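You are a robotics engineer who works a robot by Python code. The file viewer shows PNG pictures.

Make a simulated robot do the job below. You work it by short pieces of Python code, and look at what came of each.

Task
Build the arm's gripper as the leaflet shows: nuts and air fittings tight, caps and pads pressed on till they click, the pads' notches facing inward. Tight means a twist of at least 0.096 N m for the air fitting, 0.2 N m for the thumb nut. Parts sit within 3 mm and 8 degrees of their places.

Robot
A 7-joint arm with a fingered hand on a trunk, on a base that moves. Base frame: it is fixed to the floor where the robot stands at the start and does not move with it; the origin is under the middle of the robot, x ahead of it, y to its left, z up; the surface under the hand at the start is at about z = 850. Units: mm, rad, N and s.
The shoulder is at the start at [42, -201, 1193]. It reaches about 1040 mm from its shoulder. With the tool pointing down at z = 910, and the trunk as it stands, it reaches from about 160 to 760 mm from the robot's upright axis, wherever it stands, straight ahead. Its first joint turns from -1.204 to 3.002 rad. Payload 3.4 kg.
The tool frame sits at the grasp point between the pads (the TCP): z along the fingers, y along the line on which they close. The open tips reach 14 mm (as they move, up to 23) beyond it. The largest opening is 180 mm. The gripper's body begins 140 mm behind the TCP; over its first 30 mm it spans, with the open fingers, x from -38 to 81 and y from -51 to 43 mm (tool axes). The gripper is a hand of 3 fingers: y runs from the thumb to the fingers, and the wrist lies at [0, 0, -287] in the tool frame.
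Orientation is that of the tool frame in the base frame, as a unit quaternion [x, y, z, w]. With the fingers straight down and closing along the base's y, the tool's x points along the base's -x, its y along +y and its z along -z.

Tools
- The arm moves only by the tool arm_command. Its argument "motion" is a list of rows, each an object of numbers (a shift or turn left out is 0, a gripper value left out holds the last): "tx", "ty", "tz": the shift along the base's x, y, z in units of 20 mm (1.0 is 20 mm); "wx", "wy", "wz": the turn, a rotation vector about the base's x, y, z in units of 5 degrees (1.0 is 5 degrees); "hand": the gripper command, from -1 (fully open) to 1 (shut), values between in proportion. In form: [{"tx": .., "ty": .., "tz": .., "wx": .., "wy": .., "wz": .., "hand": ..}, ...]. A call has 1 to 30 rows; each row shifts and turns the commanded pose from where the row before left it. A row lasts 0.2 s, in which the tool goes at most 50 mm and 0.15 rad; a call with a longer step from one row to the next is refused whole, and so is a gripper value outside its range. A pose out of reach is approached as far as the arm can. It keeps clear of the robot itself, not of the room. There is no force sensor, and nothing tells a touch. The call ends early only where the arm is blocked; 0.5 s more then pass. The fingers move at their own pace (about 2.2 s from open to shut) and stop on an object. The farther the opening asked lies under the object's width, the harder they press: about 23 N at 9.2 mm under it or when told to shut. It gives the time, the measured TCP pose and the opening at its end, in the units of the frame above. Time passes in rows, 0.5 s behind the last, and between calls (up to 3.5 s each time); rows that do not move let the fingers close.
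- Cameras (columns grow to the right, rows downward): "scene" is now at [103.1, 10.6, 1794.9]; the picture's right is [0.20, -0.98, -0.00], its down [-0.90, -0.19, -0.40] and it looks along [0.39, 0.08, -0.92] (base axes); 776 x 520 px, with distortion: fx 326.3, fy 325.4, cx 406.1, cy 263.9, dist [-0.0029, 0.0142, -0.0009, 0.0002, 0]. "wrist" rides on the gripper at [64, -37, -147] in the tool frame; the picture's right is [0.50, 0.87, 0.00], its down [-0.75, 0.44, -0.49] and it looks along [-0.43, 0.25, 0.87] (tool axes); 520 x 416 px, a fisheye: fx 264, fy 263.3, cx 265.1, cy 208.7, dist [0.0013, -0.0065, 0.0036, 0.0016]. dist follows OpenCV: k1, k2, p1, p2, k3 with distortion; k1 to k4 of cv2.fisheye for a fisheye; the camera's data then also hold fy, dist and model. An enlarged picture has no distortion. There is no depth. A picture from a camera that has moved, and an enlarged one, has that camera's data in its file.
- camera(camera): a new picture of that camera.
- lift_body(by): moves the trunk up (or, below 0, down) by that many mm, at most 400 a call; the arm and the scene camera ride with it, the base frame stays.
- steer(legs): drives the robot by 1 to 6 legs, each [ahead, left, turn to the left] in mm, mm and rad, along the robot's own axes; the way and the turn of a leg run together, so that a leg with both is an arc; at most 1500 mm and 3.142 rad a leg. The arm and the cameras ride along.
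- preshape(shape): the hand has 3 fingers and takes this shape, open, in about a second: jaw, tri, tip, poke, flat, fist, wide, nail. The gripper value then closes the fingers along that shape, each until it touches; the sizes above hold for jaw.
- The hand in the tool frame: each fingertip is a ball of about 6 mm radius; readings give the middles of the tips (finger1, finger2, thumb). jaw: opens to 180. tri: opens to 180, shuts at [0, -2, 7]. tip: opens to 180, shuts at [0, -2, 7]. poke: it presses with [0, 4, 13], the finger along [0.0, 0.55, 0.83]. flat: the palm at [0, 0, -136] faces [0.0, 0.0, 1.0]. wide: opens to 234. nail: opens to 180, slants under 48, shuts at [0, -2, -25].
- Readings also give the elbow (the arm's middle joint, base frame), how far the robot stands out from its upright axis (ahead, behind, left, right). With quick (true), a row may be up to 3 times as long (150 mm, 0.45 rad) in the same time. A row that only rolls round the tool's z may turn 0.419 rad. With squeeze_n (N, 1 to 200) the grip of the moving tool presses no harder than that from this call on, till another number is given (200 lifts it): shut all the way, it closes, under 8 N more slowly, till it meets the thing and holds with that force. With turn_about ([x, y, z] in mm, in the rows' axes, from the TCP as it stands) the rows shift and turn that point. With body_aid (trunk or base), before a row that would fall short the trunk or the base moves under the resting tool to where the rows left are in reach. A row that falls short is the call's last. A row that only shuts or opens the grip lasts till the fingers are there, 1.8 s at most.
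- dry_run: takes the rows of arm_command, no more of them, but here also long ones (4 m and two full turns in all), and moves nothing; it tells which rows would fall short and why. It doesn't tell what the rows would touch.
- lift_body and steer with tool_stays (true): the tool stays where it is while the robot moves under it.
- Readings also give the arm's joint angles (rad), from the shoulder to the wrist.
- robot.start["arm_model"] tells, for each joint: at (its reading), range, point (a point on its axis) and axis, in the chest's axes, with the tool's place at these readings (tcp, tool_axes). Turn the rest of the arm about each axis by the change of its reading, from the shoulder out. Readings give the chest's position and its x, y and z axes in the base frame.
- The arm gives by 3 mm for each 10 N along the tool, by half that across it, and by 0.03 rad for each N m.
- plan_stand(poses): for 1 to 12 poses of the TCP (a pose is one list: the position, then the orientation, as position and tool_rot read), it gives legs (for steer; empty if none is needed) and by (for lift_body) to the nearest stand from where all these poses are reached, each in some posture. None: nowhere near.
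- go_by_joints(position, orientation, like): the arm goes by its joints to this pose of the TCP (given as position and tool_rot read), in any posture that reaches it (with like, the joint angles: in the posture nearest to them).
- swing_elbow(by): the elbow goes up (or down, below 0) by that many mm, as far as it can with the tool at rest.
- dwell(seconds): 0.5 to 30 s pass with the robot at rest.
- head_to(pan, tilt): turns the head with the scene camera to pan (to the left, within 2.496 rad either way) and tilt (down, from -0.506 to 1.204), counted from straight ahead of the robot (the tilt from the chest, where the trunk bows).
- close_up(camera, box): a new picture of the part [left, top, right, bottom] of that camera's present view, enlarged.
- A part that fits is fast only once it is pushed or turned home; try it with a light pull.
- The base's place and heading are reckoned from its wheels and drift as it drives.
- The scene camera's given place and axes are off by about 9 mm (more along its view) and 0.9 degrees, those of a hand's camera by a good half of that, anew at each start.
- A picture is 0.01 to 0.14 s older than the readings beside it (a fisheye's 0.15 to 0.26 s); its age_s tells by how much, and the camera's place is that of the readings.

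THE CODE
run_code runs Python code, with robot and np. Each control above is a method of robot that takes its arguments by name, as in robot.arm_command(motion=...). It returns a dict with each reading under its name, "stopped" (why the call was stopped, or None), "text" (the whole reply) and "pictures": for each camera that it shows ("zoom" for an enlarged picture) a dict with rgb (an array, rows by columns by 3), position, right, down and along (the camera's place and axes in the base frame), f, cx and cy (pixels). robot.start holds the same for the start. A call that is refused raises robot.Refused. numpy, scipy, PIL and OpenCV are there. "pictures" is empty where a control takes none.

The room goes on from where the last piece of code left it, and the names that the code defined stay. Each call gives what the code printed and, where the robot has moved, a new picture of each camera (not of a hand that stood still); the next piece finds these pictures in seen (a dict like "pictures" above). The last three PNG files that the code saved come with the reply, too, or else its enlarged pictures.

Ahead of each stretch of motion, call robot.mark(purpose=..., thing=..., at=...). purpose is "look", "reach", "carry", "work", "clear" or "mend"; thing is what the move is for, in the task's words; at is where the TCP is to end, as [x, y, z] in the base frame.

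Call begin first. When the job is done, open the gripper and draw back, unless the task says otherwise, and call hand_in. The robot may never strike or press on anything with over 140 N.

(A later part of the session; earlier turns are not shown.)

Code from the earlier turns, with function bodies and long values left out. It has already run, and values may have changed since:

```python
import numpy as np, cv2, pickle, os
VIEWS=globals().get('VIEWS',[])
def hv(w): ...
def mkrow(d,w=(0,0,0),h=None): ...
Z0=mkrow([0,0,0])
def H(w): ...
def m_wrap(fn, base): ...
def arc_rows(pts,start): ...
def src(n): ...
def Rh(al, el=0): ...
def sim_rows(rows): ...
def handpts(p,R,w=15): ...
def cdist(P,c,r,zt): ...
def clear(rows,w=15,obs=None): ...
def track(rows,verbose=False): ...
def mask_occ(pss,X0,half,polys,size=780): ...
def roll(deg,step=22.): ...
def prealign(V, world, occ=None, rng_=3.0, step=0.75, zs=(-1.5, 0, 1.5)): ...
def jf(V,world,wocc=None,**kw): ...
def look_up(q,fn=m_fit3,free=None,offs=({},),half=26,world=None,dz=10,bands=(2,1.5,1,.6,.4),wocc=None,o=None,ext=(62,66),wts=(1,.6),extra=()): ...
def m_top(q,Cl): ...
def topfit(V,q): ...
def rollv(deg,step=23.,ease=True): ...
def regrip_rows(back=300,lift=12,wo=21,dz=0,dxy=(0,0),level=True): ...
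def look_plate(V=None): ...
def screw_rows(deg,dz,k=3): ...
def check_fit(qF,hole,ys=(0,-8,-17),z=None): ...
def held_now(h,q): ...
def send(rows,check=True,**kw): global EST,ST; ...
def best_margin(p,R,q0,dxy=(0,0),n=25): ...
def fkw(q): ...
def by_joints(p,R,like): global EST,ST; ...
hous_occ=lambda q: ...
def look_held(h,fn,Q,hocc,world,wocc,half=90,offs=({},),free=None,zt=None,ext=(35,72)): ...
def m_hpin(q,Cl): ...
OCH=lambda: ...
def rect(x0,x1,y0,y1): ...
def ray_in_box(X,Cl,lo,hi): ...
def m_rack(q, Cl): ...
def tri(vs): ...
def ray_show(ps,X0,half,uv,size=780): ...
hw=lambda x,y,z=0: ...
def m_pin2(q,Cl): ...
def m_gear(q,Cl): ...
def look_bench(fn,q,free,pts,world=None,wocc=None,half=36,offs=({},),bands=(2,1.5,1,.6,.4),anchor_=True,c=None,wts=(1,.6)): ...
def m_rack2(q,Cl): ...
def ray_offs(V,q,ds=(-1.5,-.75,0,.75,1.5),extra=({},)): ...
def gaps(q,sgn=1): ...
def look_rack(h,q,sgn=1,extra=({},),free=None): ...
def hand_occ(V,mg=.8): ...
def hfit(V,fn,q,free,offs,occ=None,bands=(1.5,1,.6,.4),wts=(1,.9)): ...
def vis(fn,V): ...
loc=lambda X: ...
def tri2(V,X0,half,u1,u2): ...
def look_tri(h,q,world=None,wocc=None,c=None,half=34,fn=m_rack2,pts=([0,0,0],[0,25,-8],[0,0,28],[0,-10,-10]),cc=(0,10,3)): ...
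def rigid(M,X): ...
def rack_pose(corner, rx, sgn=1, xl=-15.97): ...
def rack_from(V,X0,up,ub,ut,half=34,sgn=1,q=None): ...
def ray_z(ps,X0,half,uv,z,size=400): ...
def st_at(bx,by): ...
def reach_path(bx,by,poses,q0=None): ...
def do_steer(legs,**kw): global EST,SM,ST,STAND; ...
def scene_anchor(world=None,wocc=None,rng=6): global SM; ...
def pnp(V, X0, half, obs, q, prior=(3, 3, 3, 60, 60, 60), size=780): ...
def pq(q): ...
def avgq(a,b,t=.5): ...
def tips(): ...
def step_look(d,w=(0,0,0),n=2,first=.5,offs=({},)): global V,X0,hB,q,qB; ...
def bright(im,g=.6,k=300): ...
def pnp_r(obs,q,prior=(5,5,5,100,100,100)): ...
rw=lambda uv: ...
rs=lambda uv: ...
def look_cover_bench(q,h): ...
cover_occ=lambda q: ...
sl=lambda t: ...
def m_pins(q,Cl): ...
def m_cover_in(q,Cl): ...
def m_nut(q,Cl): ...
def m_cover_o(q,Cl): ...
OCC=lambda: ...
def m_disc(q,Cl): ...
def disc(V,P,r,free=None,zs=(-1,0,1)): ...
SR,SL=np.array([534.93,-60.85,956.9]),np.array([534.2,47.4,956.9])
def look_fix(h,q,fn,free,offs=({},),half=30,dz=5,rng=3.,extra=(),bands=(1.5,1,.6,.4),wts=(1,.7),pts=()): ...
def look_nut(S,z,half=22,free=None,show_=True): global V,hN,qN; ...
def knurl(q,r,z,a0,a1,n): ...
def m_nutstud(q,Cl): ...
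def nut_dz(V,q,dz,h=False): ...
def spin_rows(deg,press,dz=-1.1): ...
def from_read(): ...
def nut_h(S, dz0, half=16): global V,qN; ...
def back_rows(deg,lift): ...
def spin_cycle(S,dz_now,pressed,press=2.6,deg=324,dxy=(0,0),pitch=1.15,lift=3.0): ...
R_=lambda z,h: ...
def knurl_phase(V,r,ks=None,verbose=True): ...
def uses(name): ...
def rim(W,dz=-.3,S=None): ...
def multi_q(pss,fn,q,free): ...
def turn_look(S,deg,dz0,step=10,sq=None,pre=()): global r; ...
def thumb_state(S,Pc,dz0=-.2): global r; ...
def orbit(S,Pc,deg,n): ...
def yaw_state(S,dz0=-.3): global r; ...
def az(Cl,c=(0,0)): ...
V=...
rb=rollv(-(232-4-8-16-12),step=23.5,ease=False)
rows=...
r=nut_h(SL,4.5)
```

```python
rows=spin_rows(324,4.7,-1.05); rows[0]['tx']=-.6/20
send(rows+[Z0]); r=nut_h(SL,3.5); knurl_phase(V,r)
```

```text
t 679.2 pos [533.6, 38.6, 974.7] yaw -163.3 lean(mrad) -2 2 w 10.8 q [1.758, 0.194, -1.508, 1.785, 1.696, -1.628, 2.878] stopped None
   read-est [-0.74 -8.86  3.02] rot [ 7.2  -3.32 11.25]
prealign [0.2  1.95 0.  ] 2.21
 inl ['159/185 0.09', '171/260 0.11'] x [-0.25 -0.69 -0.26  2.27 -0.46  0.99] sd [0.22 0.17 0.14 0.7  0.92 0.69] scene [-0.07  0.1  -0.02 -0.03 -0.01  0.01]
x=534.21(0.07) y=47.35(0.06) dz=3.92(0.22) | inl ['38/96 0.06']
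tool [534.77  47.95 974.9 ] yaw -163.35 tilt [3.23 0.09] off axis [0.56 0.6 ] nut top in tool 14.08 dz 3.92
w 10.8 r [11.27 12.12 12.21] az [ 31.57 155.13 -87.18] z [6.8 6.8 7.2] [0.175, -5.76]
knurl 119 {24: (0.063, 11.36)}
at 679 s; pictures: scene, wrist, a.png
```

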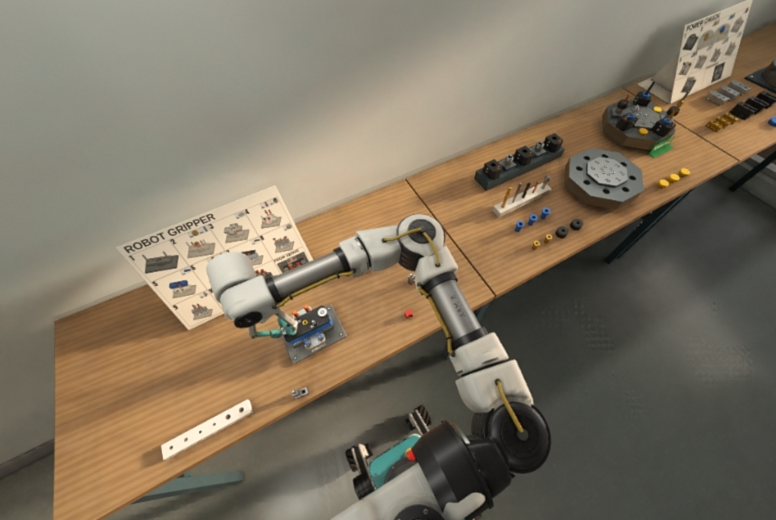

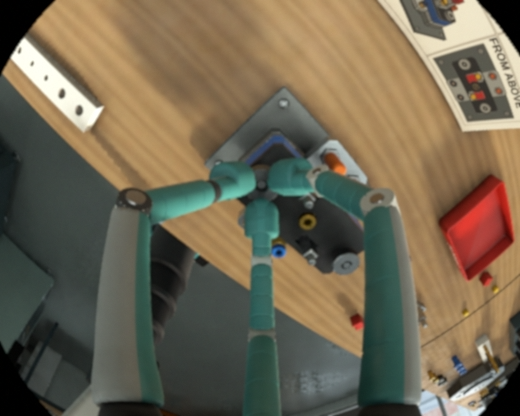

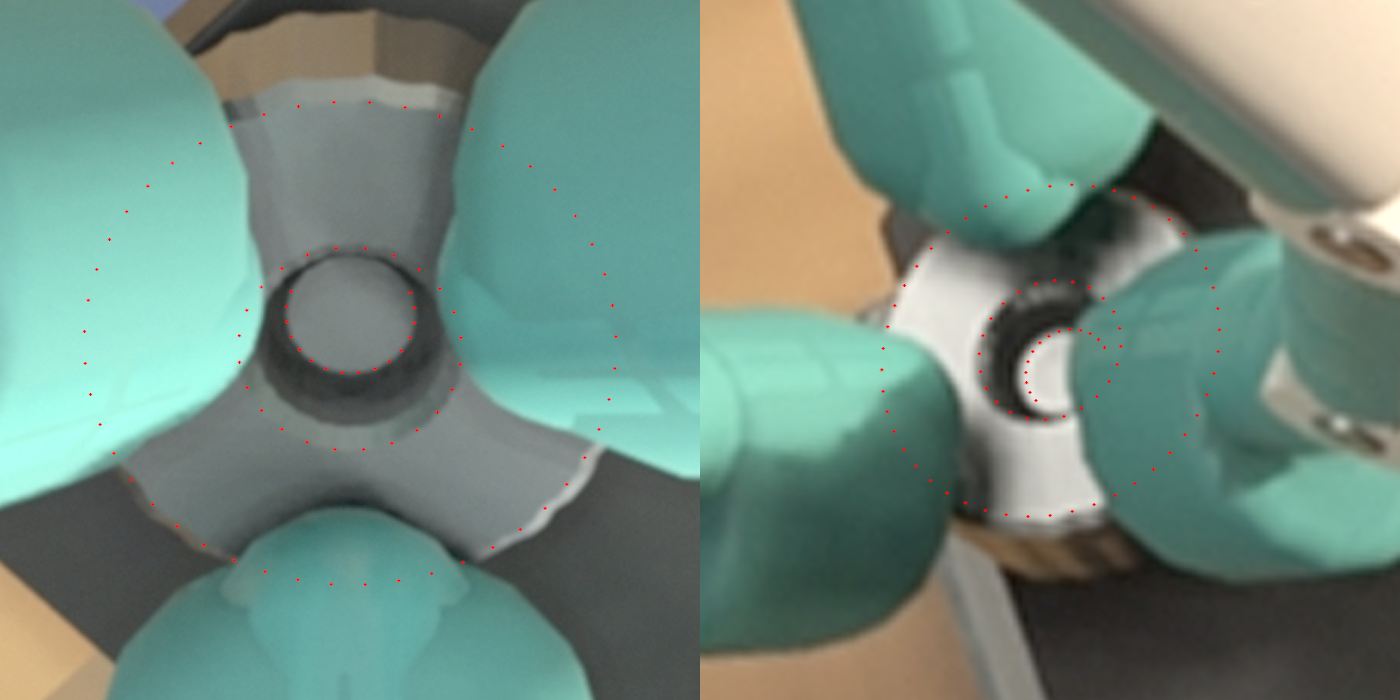

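```python
r=spin_cycle(SL,3.9,3.2,press=3.0,dxy=(-.3,-.3)); knurl_phase(V,r)
r=spin_cycle(SL,r['dz'],3.0,press=3.0); knurl_phase(V,r)
```

```text
t 683.2 pos [532.2, 38.9, 977.0] yaw 160.5 lean(mrad) -2 2 w 10.6 q [1.641, 0.182, -1.374, 1.791, 1.611, -1.765, -2.761] stopped None
   read-est [-2.27 -8.75 -4.1 ] rot [-0.36  3.46 -1.79]
t 687.8 pos [532.1, 40.1, 973.1] yaw -163.4 lean(mrad) -3 4 w 11.0 q [1.74, 0.195, -1.478, 1.789, 1.686, -1.656, 2.883] stopped None
   read-est [-2.37 -7.55 -0.96] rot [ 0.44  2.47 -1.72]
prealign [1.25 0.2  0.  ] 2.2
 inl ['127/173 0.08', '163/263 0.10'] x [-0.26 -0.24  0.15  1.16 -0.82 -0.18] sd [0.24 0.17 0.15 0.74 1.12 0.8 ] scene [ 0.01 -0.05  0.01 -0.06 -0.02  0.02]
x=534.36(0.06) y=47.47(0.06) dz=2.94(0.23) | inl ['40/96 0.07']
tool [534.3   48.05 973.74] yaw -163.55 tilt [4.46 4.3 ] off axis [-0.05  0.58] nut top in tool 13.91 dz 2.94
w 11.0 r [12.35 11.73 12.21] az [ 28.02 147.53 -87.18] z [7.4 7.2 7.2] [0.175, -5.76]
knurl 115 {24: (0.053, 3.73)}
t 691.9 pos [532.6, 38.3, 977.0] yaw 160.3 lean(mrad) -6 1 w 11.9 q [1.674, 0.188, -1.415, 1.789, 1.639, -1.721, -2.763] stopped None
   read-est [-1.7  -9.75 -2.74] rot [-5.12  5.06 -2.58]
t 696.4 pos [532.8, 38.0, 971.8] yaw -163.7 lean(mrad) -1 4 w 10.7 q [1.836, 0.197, -1.599, 1.789, 1.754, -1.539, 2.871] stopped None
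   read-est [ -1.5  -10.05  -0.91] rot [-0.51 -3.72 -2.21]
prealign [0.9  0.55 0.  ] 2.25
 inl ['145/182 0.08', '163/259 0.10'] x [-0.08 -0.18 -0.16 -0.14 -0.95 -1.38] sd [0.21 0.16 0.15 0.72 0.86 0.62] scene [ 0.05 -0.01  0.03 -0.03 -0.01  0.01]
x=534.33(0.06) y=47.43(0.05) dz=1.75(0.20) | inl ['47/96 0.06']
tool [534.79  46.23 972.19] yaw -163.83 tilt [ 1.45 -0.13] off axis [ 0.46 -1.2 ] nut top in tool 13.55 dz 1.75
w 10.7 r [12.48 12.   13.1 ] az [ 25.13 156.43 -89.13] z [7.8 6.4 8.6] [0.175, -5.76]
knurl 136 {24: (0.059, 1.67)}
at 697 s; pictures: scene, wrist, a.png
```

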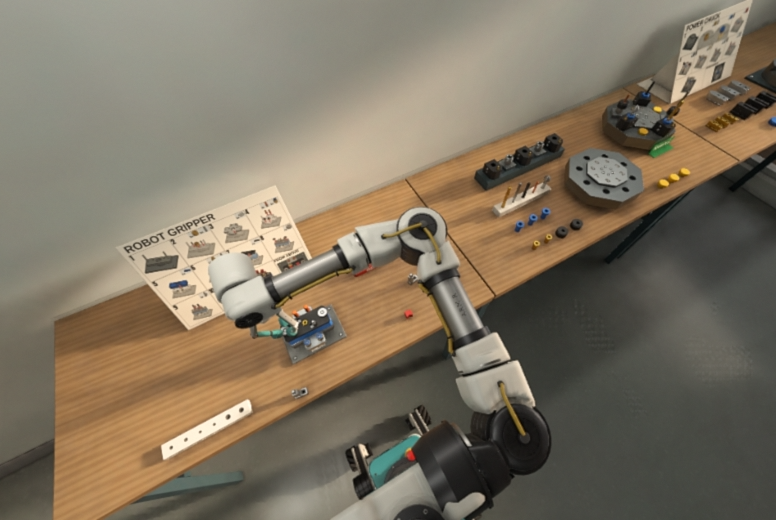

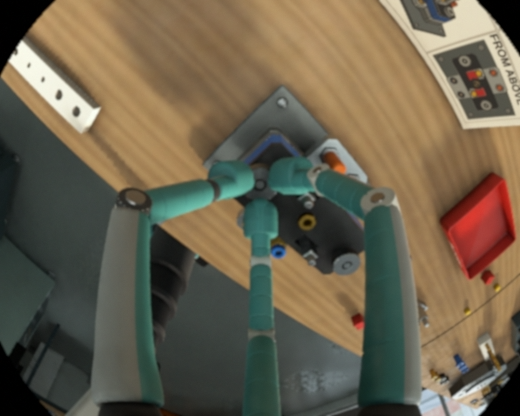

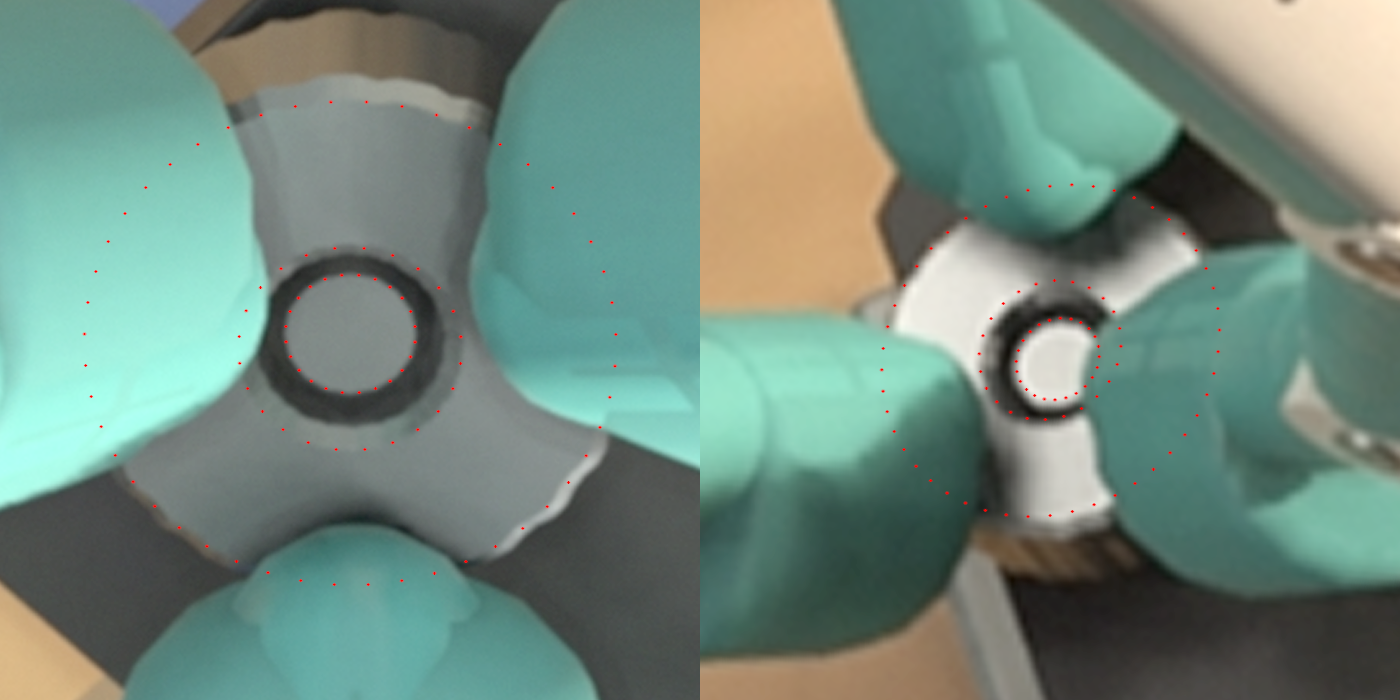

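```python
r=spin_cycle(SL,1.75,3.0,press=3.0,dxy=(-.2,.4)); knurl_phase(V,r)
r=spin_cycle(SL,r['dz'],3.0,press=3.0); knurl_phase(V,r)
```

```text
t 700.6 pos [531.1, 39.9, 974.8] yaw 160.4 lean(mrad) -10 2 w 12.7 q [1.67, 0.187, -1.401, 1.787, 1.637, -1.737, -2.765] stopped None
   read-est [-3.49 -6.73 -3.39] rot [ 0.62 10.81  4.24]
t 704.9 pos [532.3, 39.7, 971.0] yaw -163.4 lean(mrad) -2 2 w 10.2 q [1.812, 0.195, -1.566, 1.789, 1.738, -1.573, 2.871] stopped None
   read-est [-2.29 -6.93 -0.16] rot [0.25 2.38 6.61]
prealign [ 0.9   0.55 -0.7 ] 1.74
 inl ['78/129 0.11', '162/259 0.10'] x [-0.04  0.12  0.49 -0.13  0.22  0.69] sd [0.28 0.21 0.21 0.96 1.08 1.  ] scene [-0.03 -0.08  0.   -0.03 -0.02  0.02]
x=535.28(0.06) y=47.66(0.06) dz=0.73(0.20) | inl ['45/96 0.05']
tool [534.26  48.11 971.41] yaw -163.31 tilt [2.1  1.92] off axis [-1.02  0.45] nut top in tool 13.78 dz 0.73
w 10.2 r [12.04 12.26 12.5 ] az [ 33.82 151.76 -88.63] z [7.1 7.9 7.3] [0.175, -5.76]
knurl 119 {24: (0.012, 2.35)}
t 708.9 pos [531.8, 40.5, 973.5] yaw 160.5 lean(mrad) -6 3 w 10.3 q [1.655, 0.185, -1.396, 1.789, 1.623, -1.74, -2.765] stopped None
   read-est [-2.46 -7.61 -3.91] rot [ 0.15  5.26 -2.54]
t 713.5 pos [531.5, 39.5, 970.3] yaw -163.2 lean(mrad) -2 -2 w 11.9 q [1.787, 0.194, -1.538, 1.791, 1.717, -1.604, 2.876] stopped None
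   read-est [-2.76 -8.61 -0.08] rot [-4.37 -0.23  1.77]
prealign [ 0.55 -1.2  -0.7 ] 2.39
 inl ['152/192 0.09', '161/254 0.09'] x [-0.07 -0.1  -0.16  0.26 -0.37 -0.  ] sd [0.23 0.16 0.15 0.68 0.98 0.72] scene [ 0.14  0.11  0.04  0.02 -0.01 -0.03]
x=534.31(0.06) y=47.44(0.06) dz=-0.28(0.21) | inl ['55/96 0.07']
tool [533.13  46.04 970.  ] yaw -163.24 tilt [-3.13  2.26] off axis [-1.18 -1.4 ] nut top in tool 13.38 dz -0.28
w 11.9 r [14.31 11.83 13.11] az [ 33.02 157.12 -87.38] z [7.9 7.  5.7] [0.175, -5.76]
knurl 138 {24: (0.031, 14.7)}
at 714 s; pictures: scene, wrist, a.png
```

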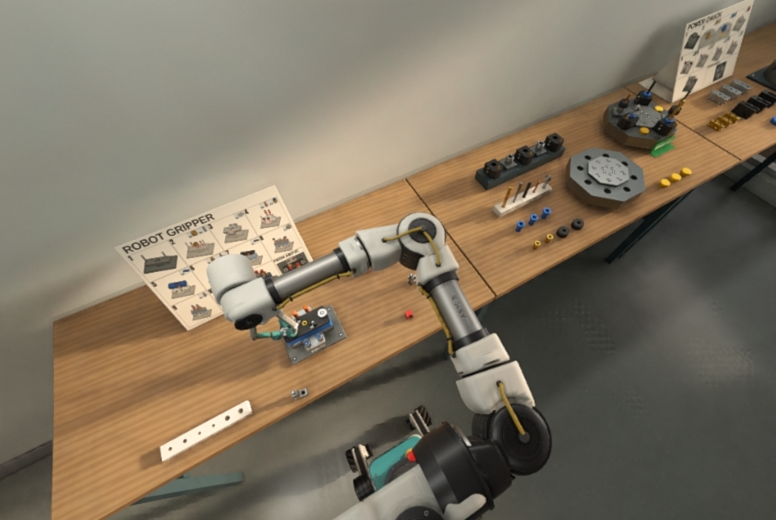

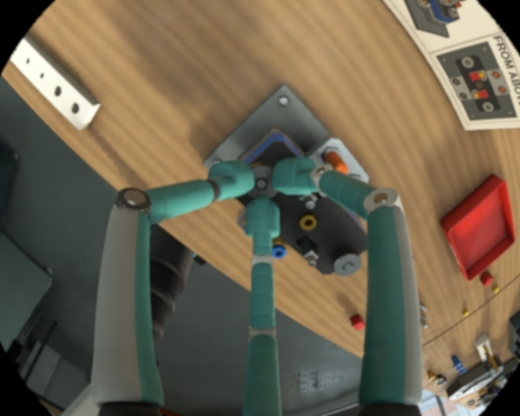

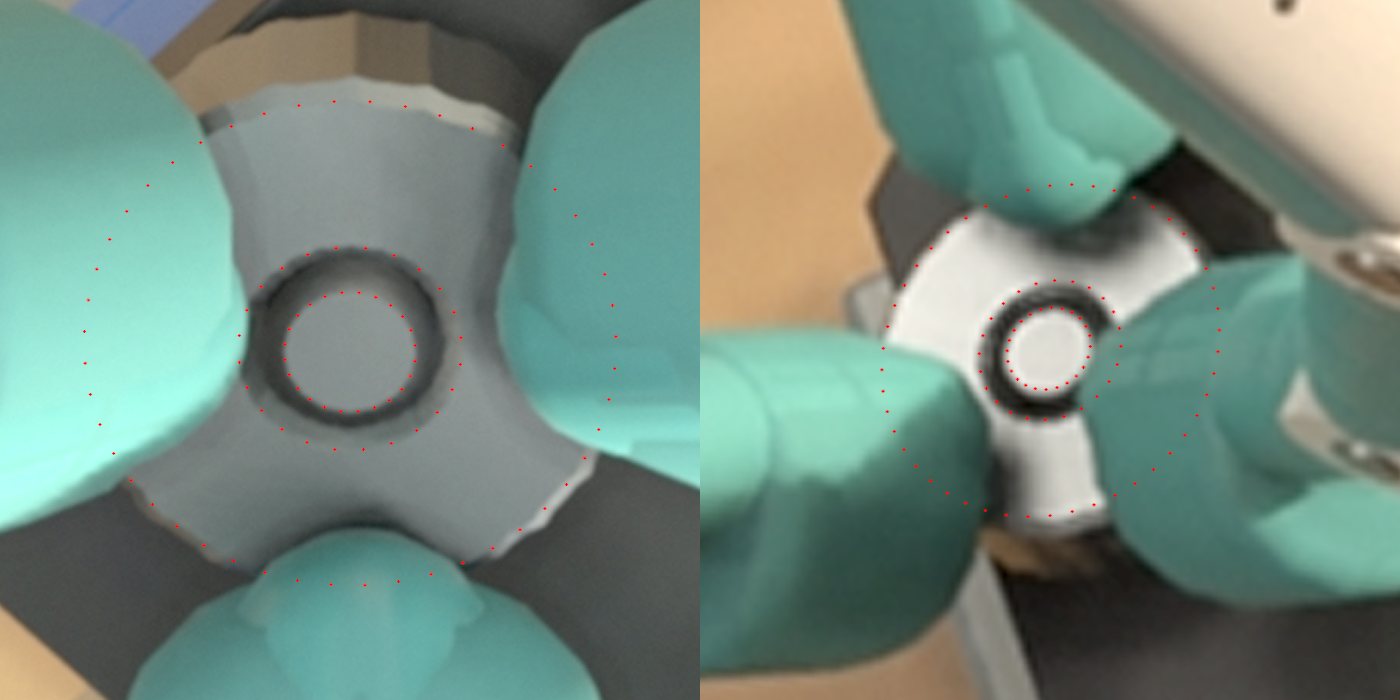

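```python
robot.mark(purpose='work',thing='thumb nut',at=[534.3,47.45,957.6])
# commanded z is about 3 mm under the actual one
rows=[mkrow([.5,.5,4.5]),mkrow([0,0,.5],[0,0,np.radians(6)],h=hv(37)),mkrow([0,0,0],[0,0,np.radians(15)]),mkrow([0,0,0],[0,0,np.radians(15)]),mkrow([0,0,-2],[0,0,np.radians(8)]),mkrow([0,0,-5]),mkrow([0,0,-4.5]),mkrow([0,0,-2]),Z0,Z0]
send(rows); yaw_state(SL)
```

```text
t 715.7 pos [533.1, 39.5, 958.5] yaw -119.5 lean(mrad) -2 -1 w 38.9 q [1.728, 0.194, -1.52, 1.792, 1.667, -1.621, 2.117] stopped None
   read-est [-0.53 -7.04 -3.  ] rot [ 2.81  2.27 -4.29]
prealign [ 0.2   0.55 -0.7 ] 2.81
 inl ['179/234 0.08', '158/269 0.10'] x [-0.17 -0.24 -0.06  1.28 -0.62  0.23] sd [0.18 0.13 0.15 0.67 0.89 0.6 ] scene [-0.09 -0.04  0.01  0.   -0.   -0.04]
x=534.19(0.04) y=47.35(0.05) dz=-0.12(0.16) | inl ['82/96 0.06']
tool [534.34  47.8  958.24] yaw -119.60 tilt [-2.42  2.43] off axis [0.14 0.45] nut top in tool 1.46 dz -0.12
w 38.9 r [24.66 25.6  24.7 ] az [ 28.85 151.03 -90.23] z [6.6 7.3 6.8] [0.873, -5.061]
>>> yaw vis -119.60 read -119.49 j7 2.117 knurl (0.089, 1.62) | about nut r [25.  25.2 24.8] az [ 32.2 -90.4 149.6] z [-5.  -5.6 -5.1]
at 716 s; pictures: scene, wrist, a.png
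```

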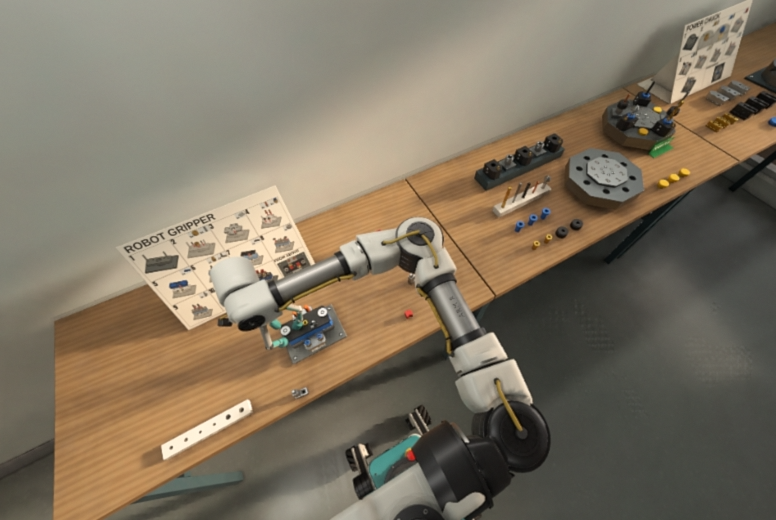

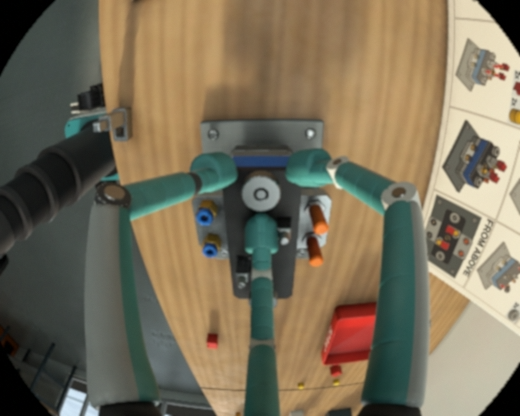

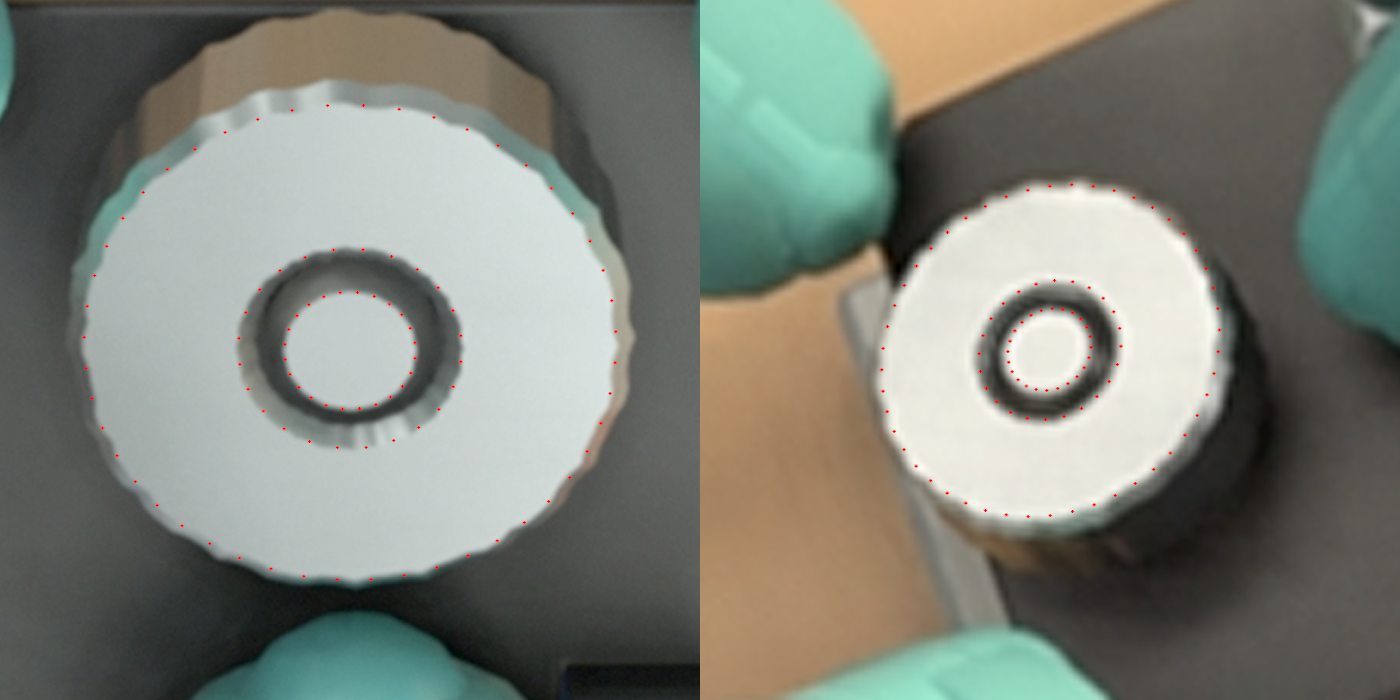

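```python
send([mkrow([-.1,-.3,-.6],h=hv(30)),H(13),Z0]+rollv(11,step=5.5)+[Z0],squeeze_n=200); yaw_state(SL)
```

```text
t 718.1 pos [531.8, 39.5, 956.5] yaw -130.6 lean(mrad) -7 -3 w 22.1 q [1.728, 0.194, -1.524, 1.792, 1.67, -1.62, 2.309] stopped None
   read-est [-2.44 -8.   -1.14] rot [-1.43  4.42 -0.22]
prealign [ 0.2  0.2 -0.7] 2.65
 inl ['192/216 0.08', '159/252 0.09'] x [-0.18 -0.09  0.44  1.29 -1.    1.24] sd [0.17 0.13 0.13 0.58 0.73 0.59] scene [ 0.12  0.01 -0.01  0.   -0.05 -0.04]
x=534.31(0.04) y=47.28(0.06) dz=-0.27(0.17) | inl ['73/96 0.06']
tool [533.16  47.59 956.73] yaw -130.59 tilt [-1.47  6.4 ] off axis [-1.15  0.31] nut top in tool 0.10 dz -0.27
w 22.1 r [16.29 16.02 15.1 ] az [ 22.   139.05 -89.24] z [6.5 6.5 6.2] [0.698, -5.236]
>>> yaw vis -130.59 read -130.61 j7 2.309 knurl (0.086, 1.1) | about nut r [15.4 15.8 16.2] az [ 30.4 -94.  140.6] z [-6.5 -6.3 -6. ]
at 718 s; pictures: scene, wrist, a.png
```

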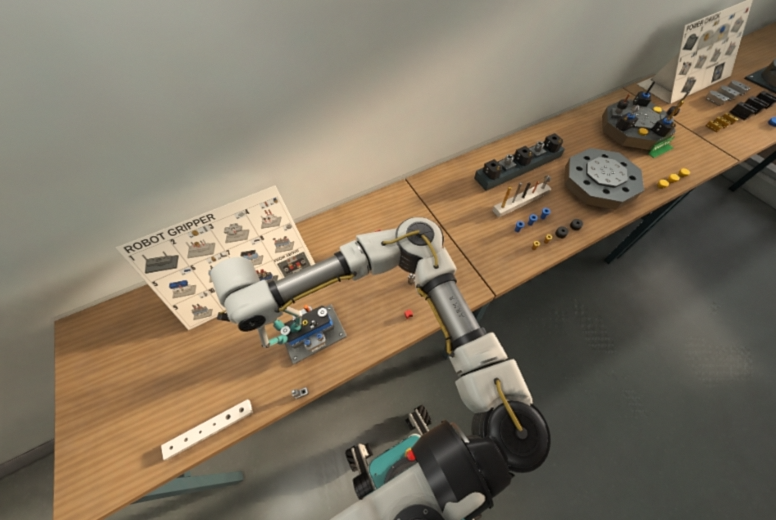

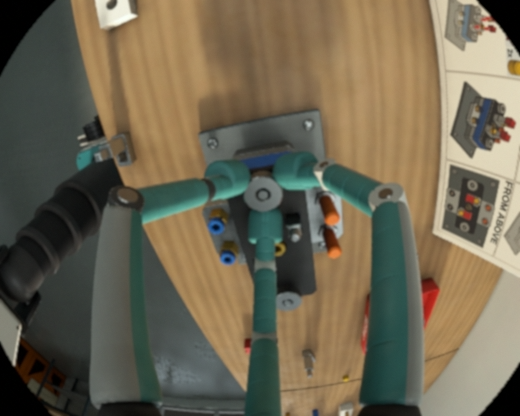

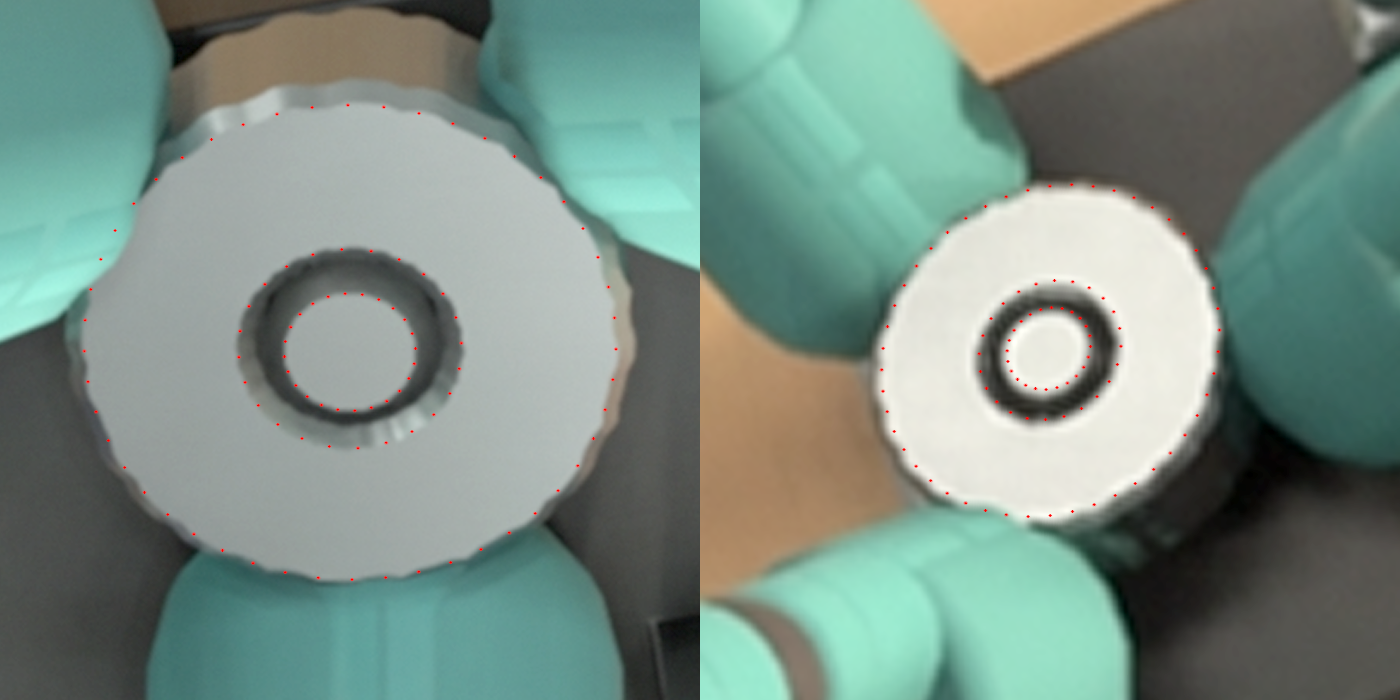

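```python
VL1=V
send(rollv(8,step=4)+[Z0]); yaw_state(SL); VL2=V
print([(i,v['st']['t']) for i,v in enumerate(VIEWS) if v['st']['t']>648 and v['st']['t']<656])
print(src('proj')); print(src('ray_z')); print(V['w'].keys())
```

```text
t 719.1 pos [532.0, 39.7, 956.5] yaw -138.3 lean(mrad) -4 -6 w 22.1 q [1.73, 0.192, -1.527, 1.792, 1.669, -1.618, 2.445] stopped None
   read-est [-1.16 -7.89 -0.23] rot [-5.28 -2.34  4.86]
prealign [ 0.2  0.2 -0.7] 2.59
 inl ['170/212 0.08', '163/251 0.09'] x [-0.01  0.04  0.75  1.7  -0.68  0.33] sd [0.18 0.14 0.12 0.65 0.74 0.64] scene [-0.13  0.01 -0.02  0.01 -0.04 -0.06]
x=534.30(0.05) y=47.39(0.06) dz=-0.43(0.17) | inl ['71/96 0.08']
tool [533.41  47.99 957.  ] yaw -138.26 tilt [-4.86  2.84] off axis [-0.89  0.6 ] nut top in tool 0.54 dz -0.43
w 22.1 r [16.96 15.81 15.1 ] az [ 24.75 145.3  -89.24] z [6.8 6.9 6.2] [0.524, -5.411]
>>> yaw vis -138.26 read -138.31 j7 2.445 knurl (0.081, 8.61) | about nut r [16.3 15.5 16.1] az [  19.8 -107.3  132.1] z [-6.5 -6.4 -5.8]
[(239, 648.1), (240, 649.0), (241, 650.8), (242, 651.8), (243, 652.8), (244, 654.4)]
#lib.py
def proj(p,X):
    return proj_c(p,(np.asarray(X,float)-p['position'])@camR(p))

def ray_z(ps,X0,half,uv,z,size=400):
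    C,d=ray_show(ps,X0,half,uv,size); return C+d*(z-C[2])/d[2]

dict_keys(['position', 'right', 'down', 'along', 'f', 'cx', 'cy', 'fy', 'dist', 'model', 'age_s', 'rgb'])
at 719 s; pictures: scene, wrist, a.png
```

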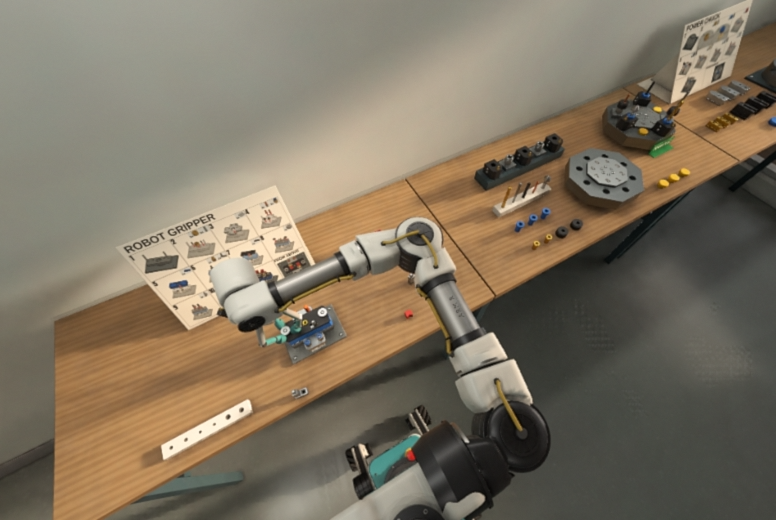

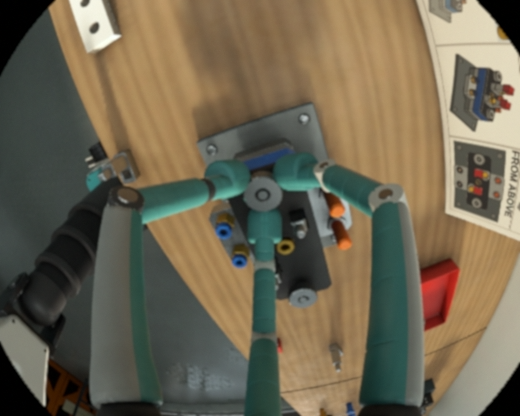

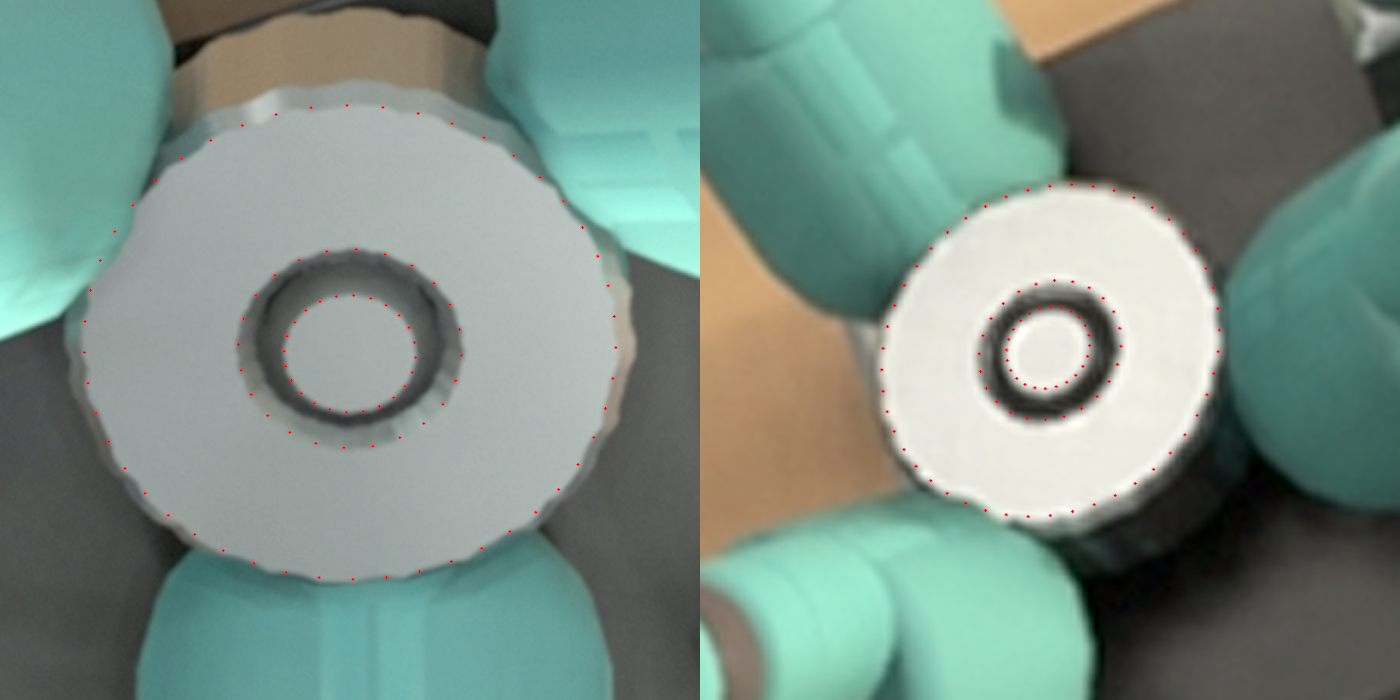

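```python
send(rollv(10,step=5)+[Z0]); yaw_state(SL); VL3=V
```

```text
t 720.6 pos [532.1, 39.7, 956.5] yaw -148.2 lean(mrad) -10 -3 w 22.5 q [1.758, 0.194, -1.539, 1.792, 1.693, -1.602, 2.615] stopped None
   read-est [-1.31 -8.29 -0.5 ] rot [1.56 5.98 0.94]
prealign [0.2  0.55 0.  ] 2.19
 inl ['144/198 0.08', '161/260 0.09'] x [-0.17 -0.16 -0.63 -0.49 -0.75 -0.32] sd [0.22 0.15 0.17 0.74 1.14 0.75] scene [ 0.06 -0.04 -0.03 -0.03 -0.03 -0.01]
x=534.09(0.05) y=47.38(0.06) dz=-0.34(0.18) | inl ['70/96 0.06']
tool [533.32  47.83 956.47] yaw -148.23 tilt [-2.8   8.82] off axis [-0.77  0.45] nut top in tool -0.09 dz -0.34
w 22.5 r [17.08 15.81 15.1 ] az [ 27.16 145.3  -89.24] z [5.5 6.9 6.2] [0.349, -5.585]
>>> yaw vis -148.23 read -148.20 j7 2.615 knurl (0.073, 13.24) | about nut r [16.3 15.8 15.9] az [   6.4 -116.9  122.8] z [-5.8 -6.9 -6.3]
at 721 s; pictures: scene, wrist, a.png
```

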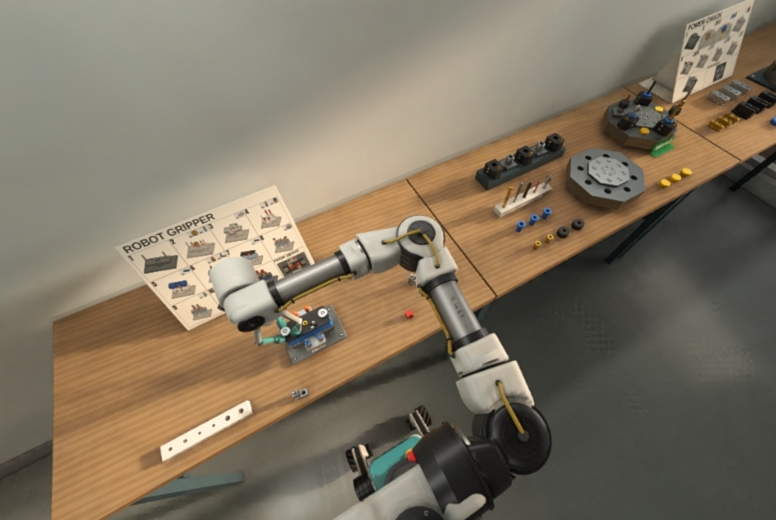

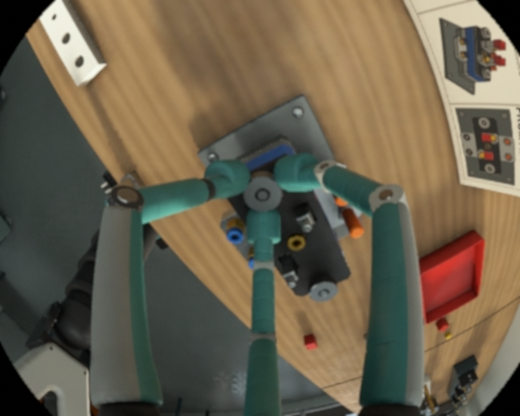

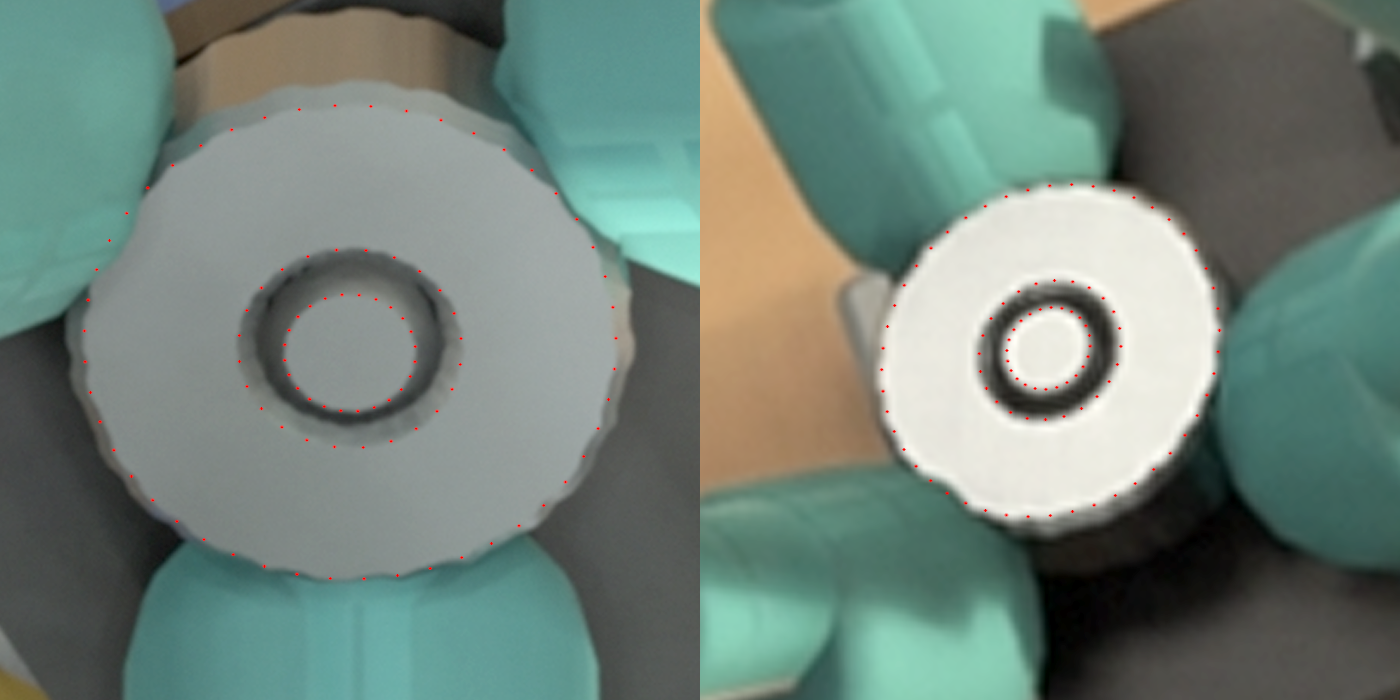

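```python
send(rollv(10,step=5)+[Z0]); yaw_state(SL); VL4=V
```

```text
t 721.8 pos [532.7, 40.0, 956.5] yaw -158.3 lean(mrad) -3 -5 w 21.9 q [1.765, 0.195, -1.543, 1.798, 1.695, -1.6, 2.794] stopped None
   read-est [-0.62 -7.83  0.03] rot [-3.46 -6.   -1.58]
prealign [-0.15  0.2   0.7 ] 2.5
 inl ['148/204 0.07', '166/255 0.09'] x [-0.24 -0.18 -0.6   0.48 -0.13 -0.14] sd [0.23 0.16 0.15 0.74 1.05 0.74] scene [ 0.02 -0.05  0.05  0.01  0.   -0.03]
x=533.96(0.06) y=47.33(0.06) dz=-0.14(0.20) | inl ['62/96 0.08']
tool [533.42  47.9  957.16] yaw -158.30 tilt [-4.79  3.17] off axis [-0.53  0.57] nut top in tool 0.40 dz -0.14
w 21.9 r [16.51 15.81 15.1 ] az [ 25.48 145.3  -89.24] z [6.1 6.9 6.2] [0.175, -5.76]
>>> yaw vis -158.30 read -158.32 j7 2.794 knurl (0.054, 4.92) | about nut r [15.9 15.7 15.8] az [  -2.  -126.4  112.1] z [-5.6 -6.2 -5.7]
at 722 s; pictures: scene, wrist, a.png
```

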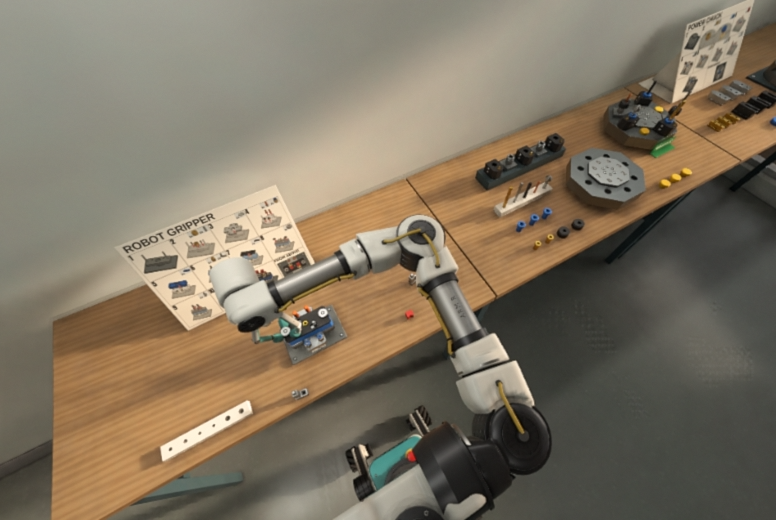

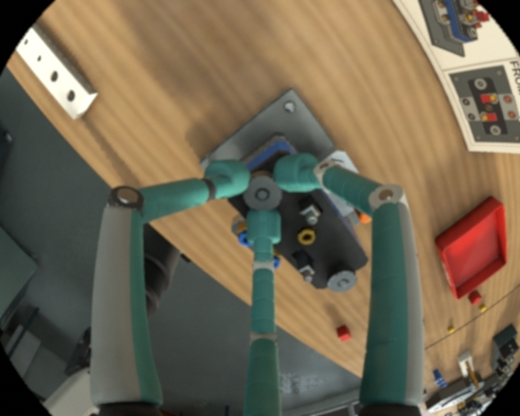

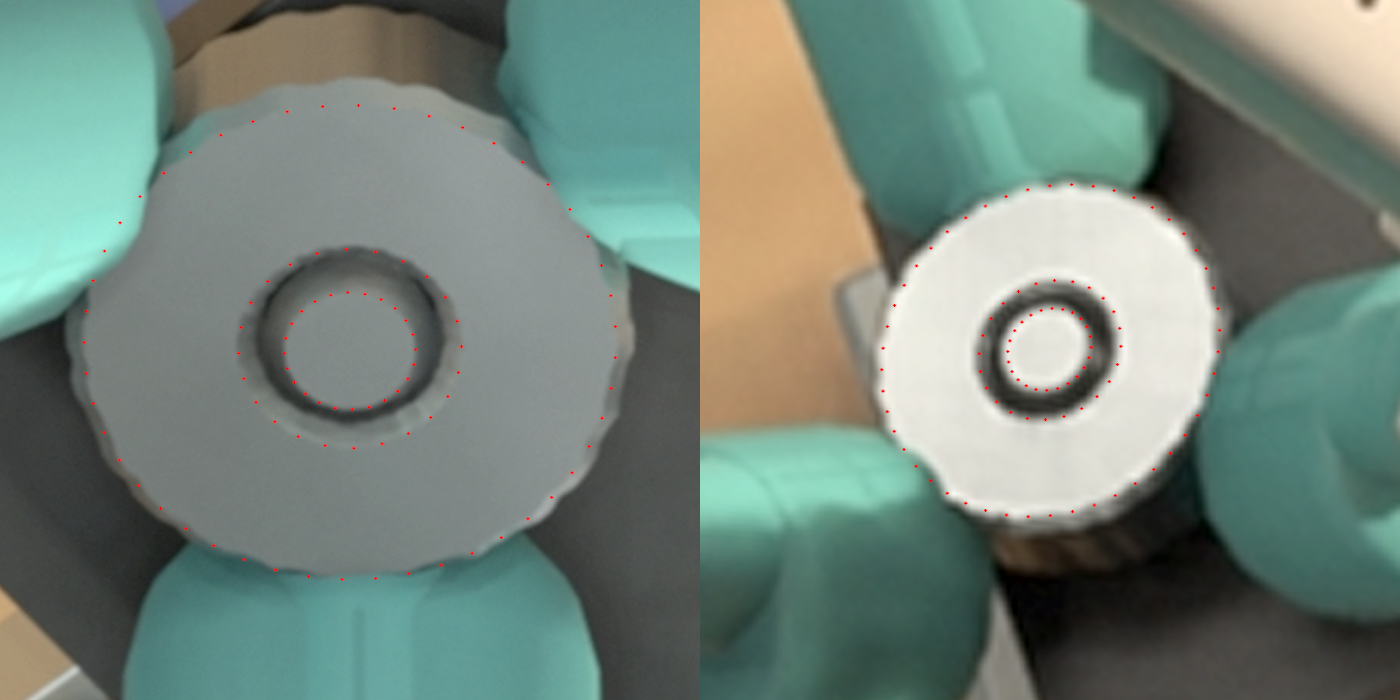

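```python
send(rollv(9,step=4.5)+[Z0]); yaw_state(SL); VL5=V
```

```text
t 723.1 pos [532.7, 40.1, 956.3] yaw -166.8 lean(mrad) -8 -1 w 21.9 q [1.765, 0.195, -1.545, 1.796, 1.698, -1.595, 2.939] stopped None
   read-est [-0.72 -7.8  -0.86] rot [3.37 4.1  8.92]
prealign [0.2 0.2 0.7] 2.31
 inl ['139/179 0.07', '166/266 0.10'] x [-0.1  -0.04  0.29  0.36 -1.25 -1.16] sd [0.21 0.15 0.15 0.73 0.88 0.74] scene [-0.07  0.11  0.06  0.01 -0.03 -0.02]
x=534.20(0.06) y=47.24(0.07) dz=-0.36(0.21) | inl ['53/96 0.09']
tool [534.03  48.18 957.8 ] yaw -166.85 tilt [-2.4   6.12] off axis [-0.17  0.93] nut top in tool 1.26 dz -0.36
w 21.9 r [17.23 15.81 15.1 ] az [ 21.8  145.3  -89.24] z [6.  6.9 6.2] [0.0, -5.934]
>>> yaw vis -166.85 read -166.79 j7 2.939 knurl (0.063, 12.25) | about nut r [16.9 15.3 16. ] az [  -5.7 -135.   102.4] z [-4.9 -5.6 -5. ]
at 723 s; pictures: scene, wrist, a.png
```

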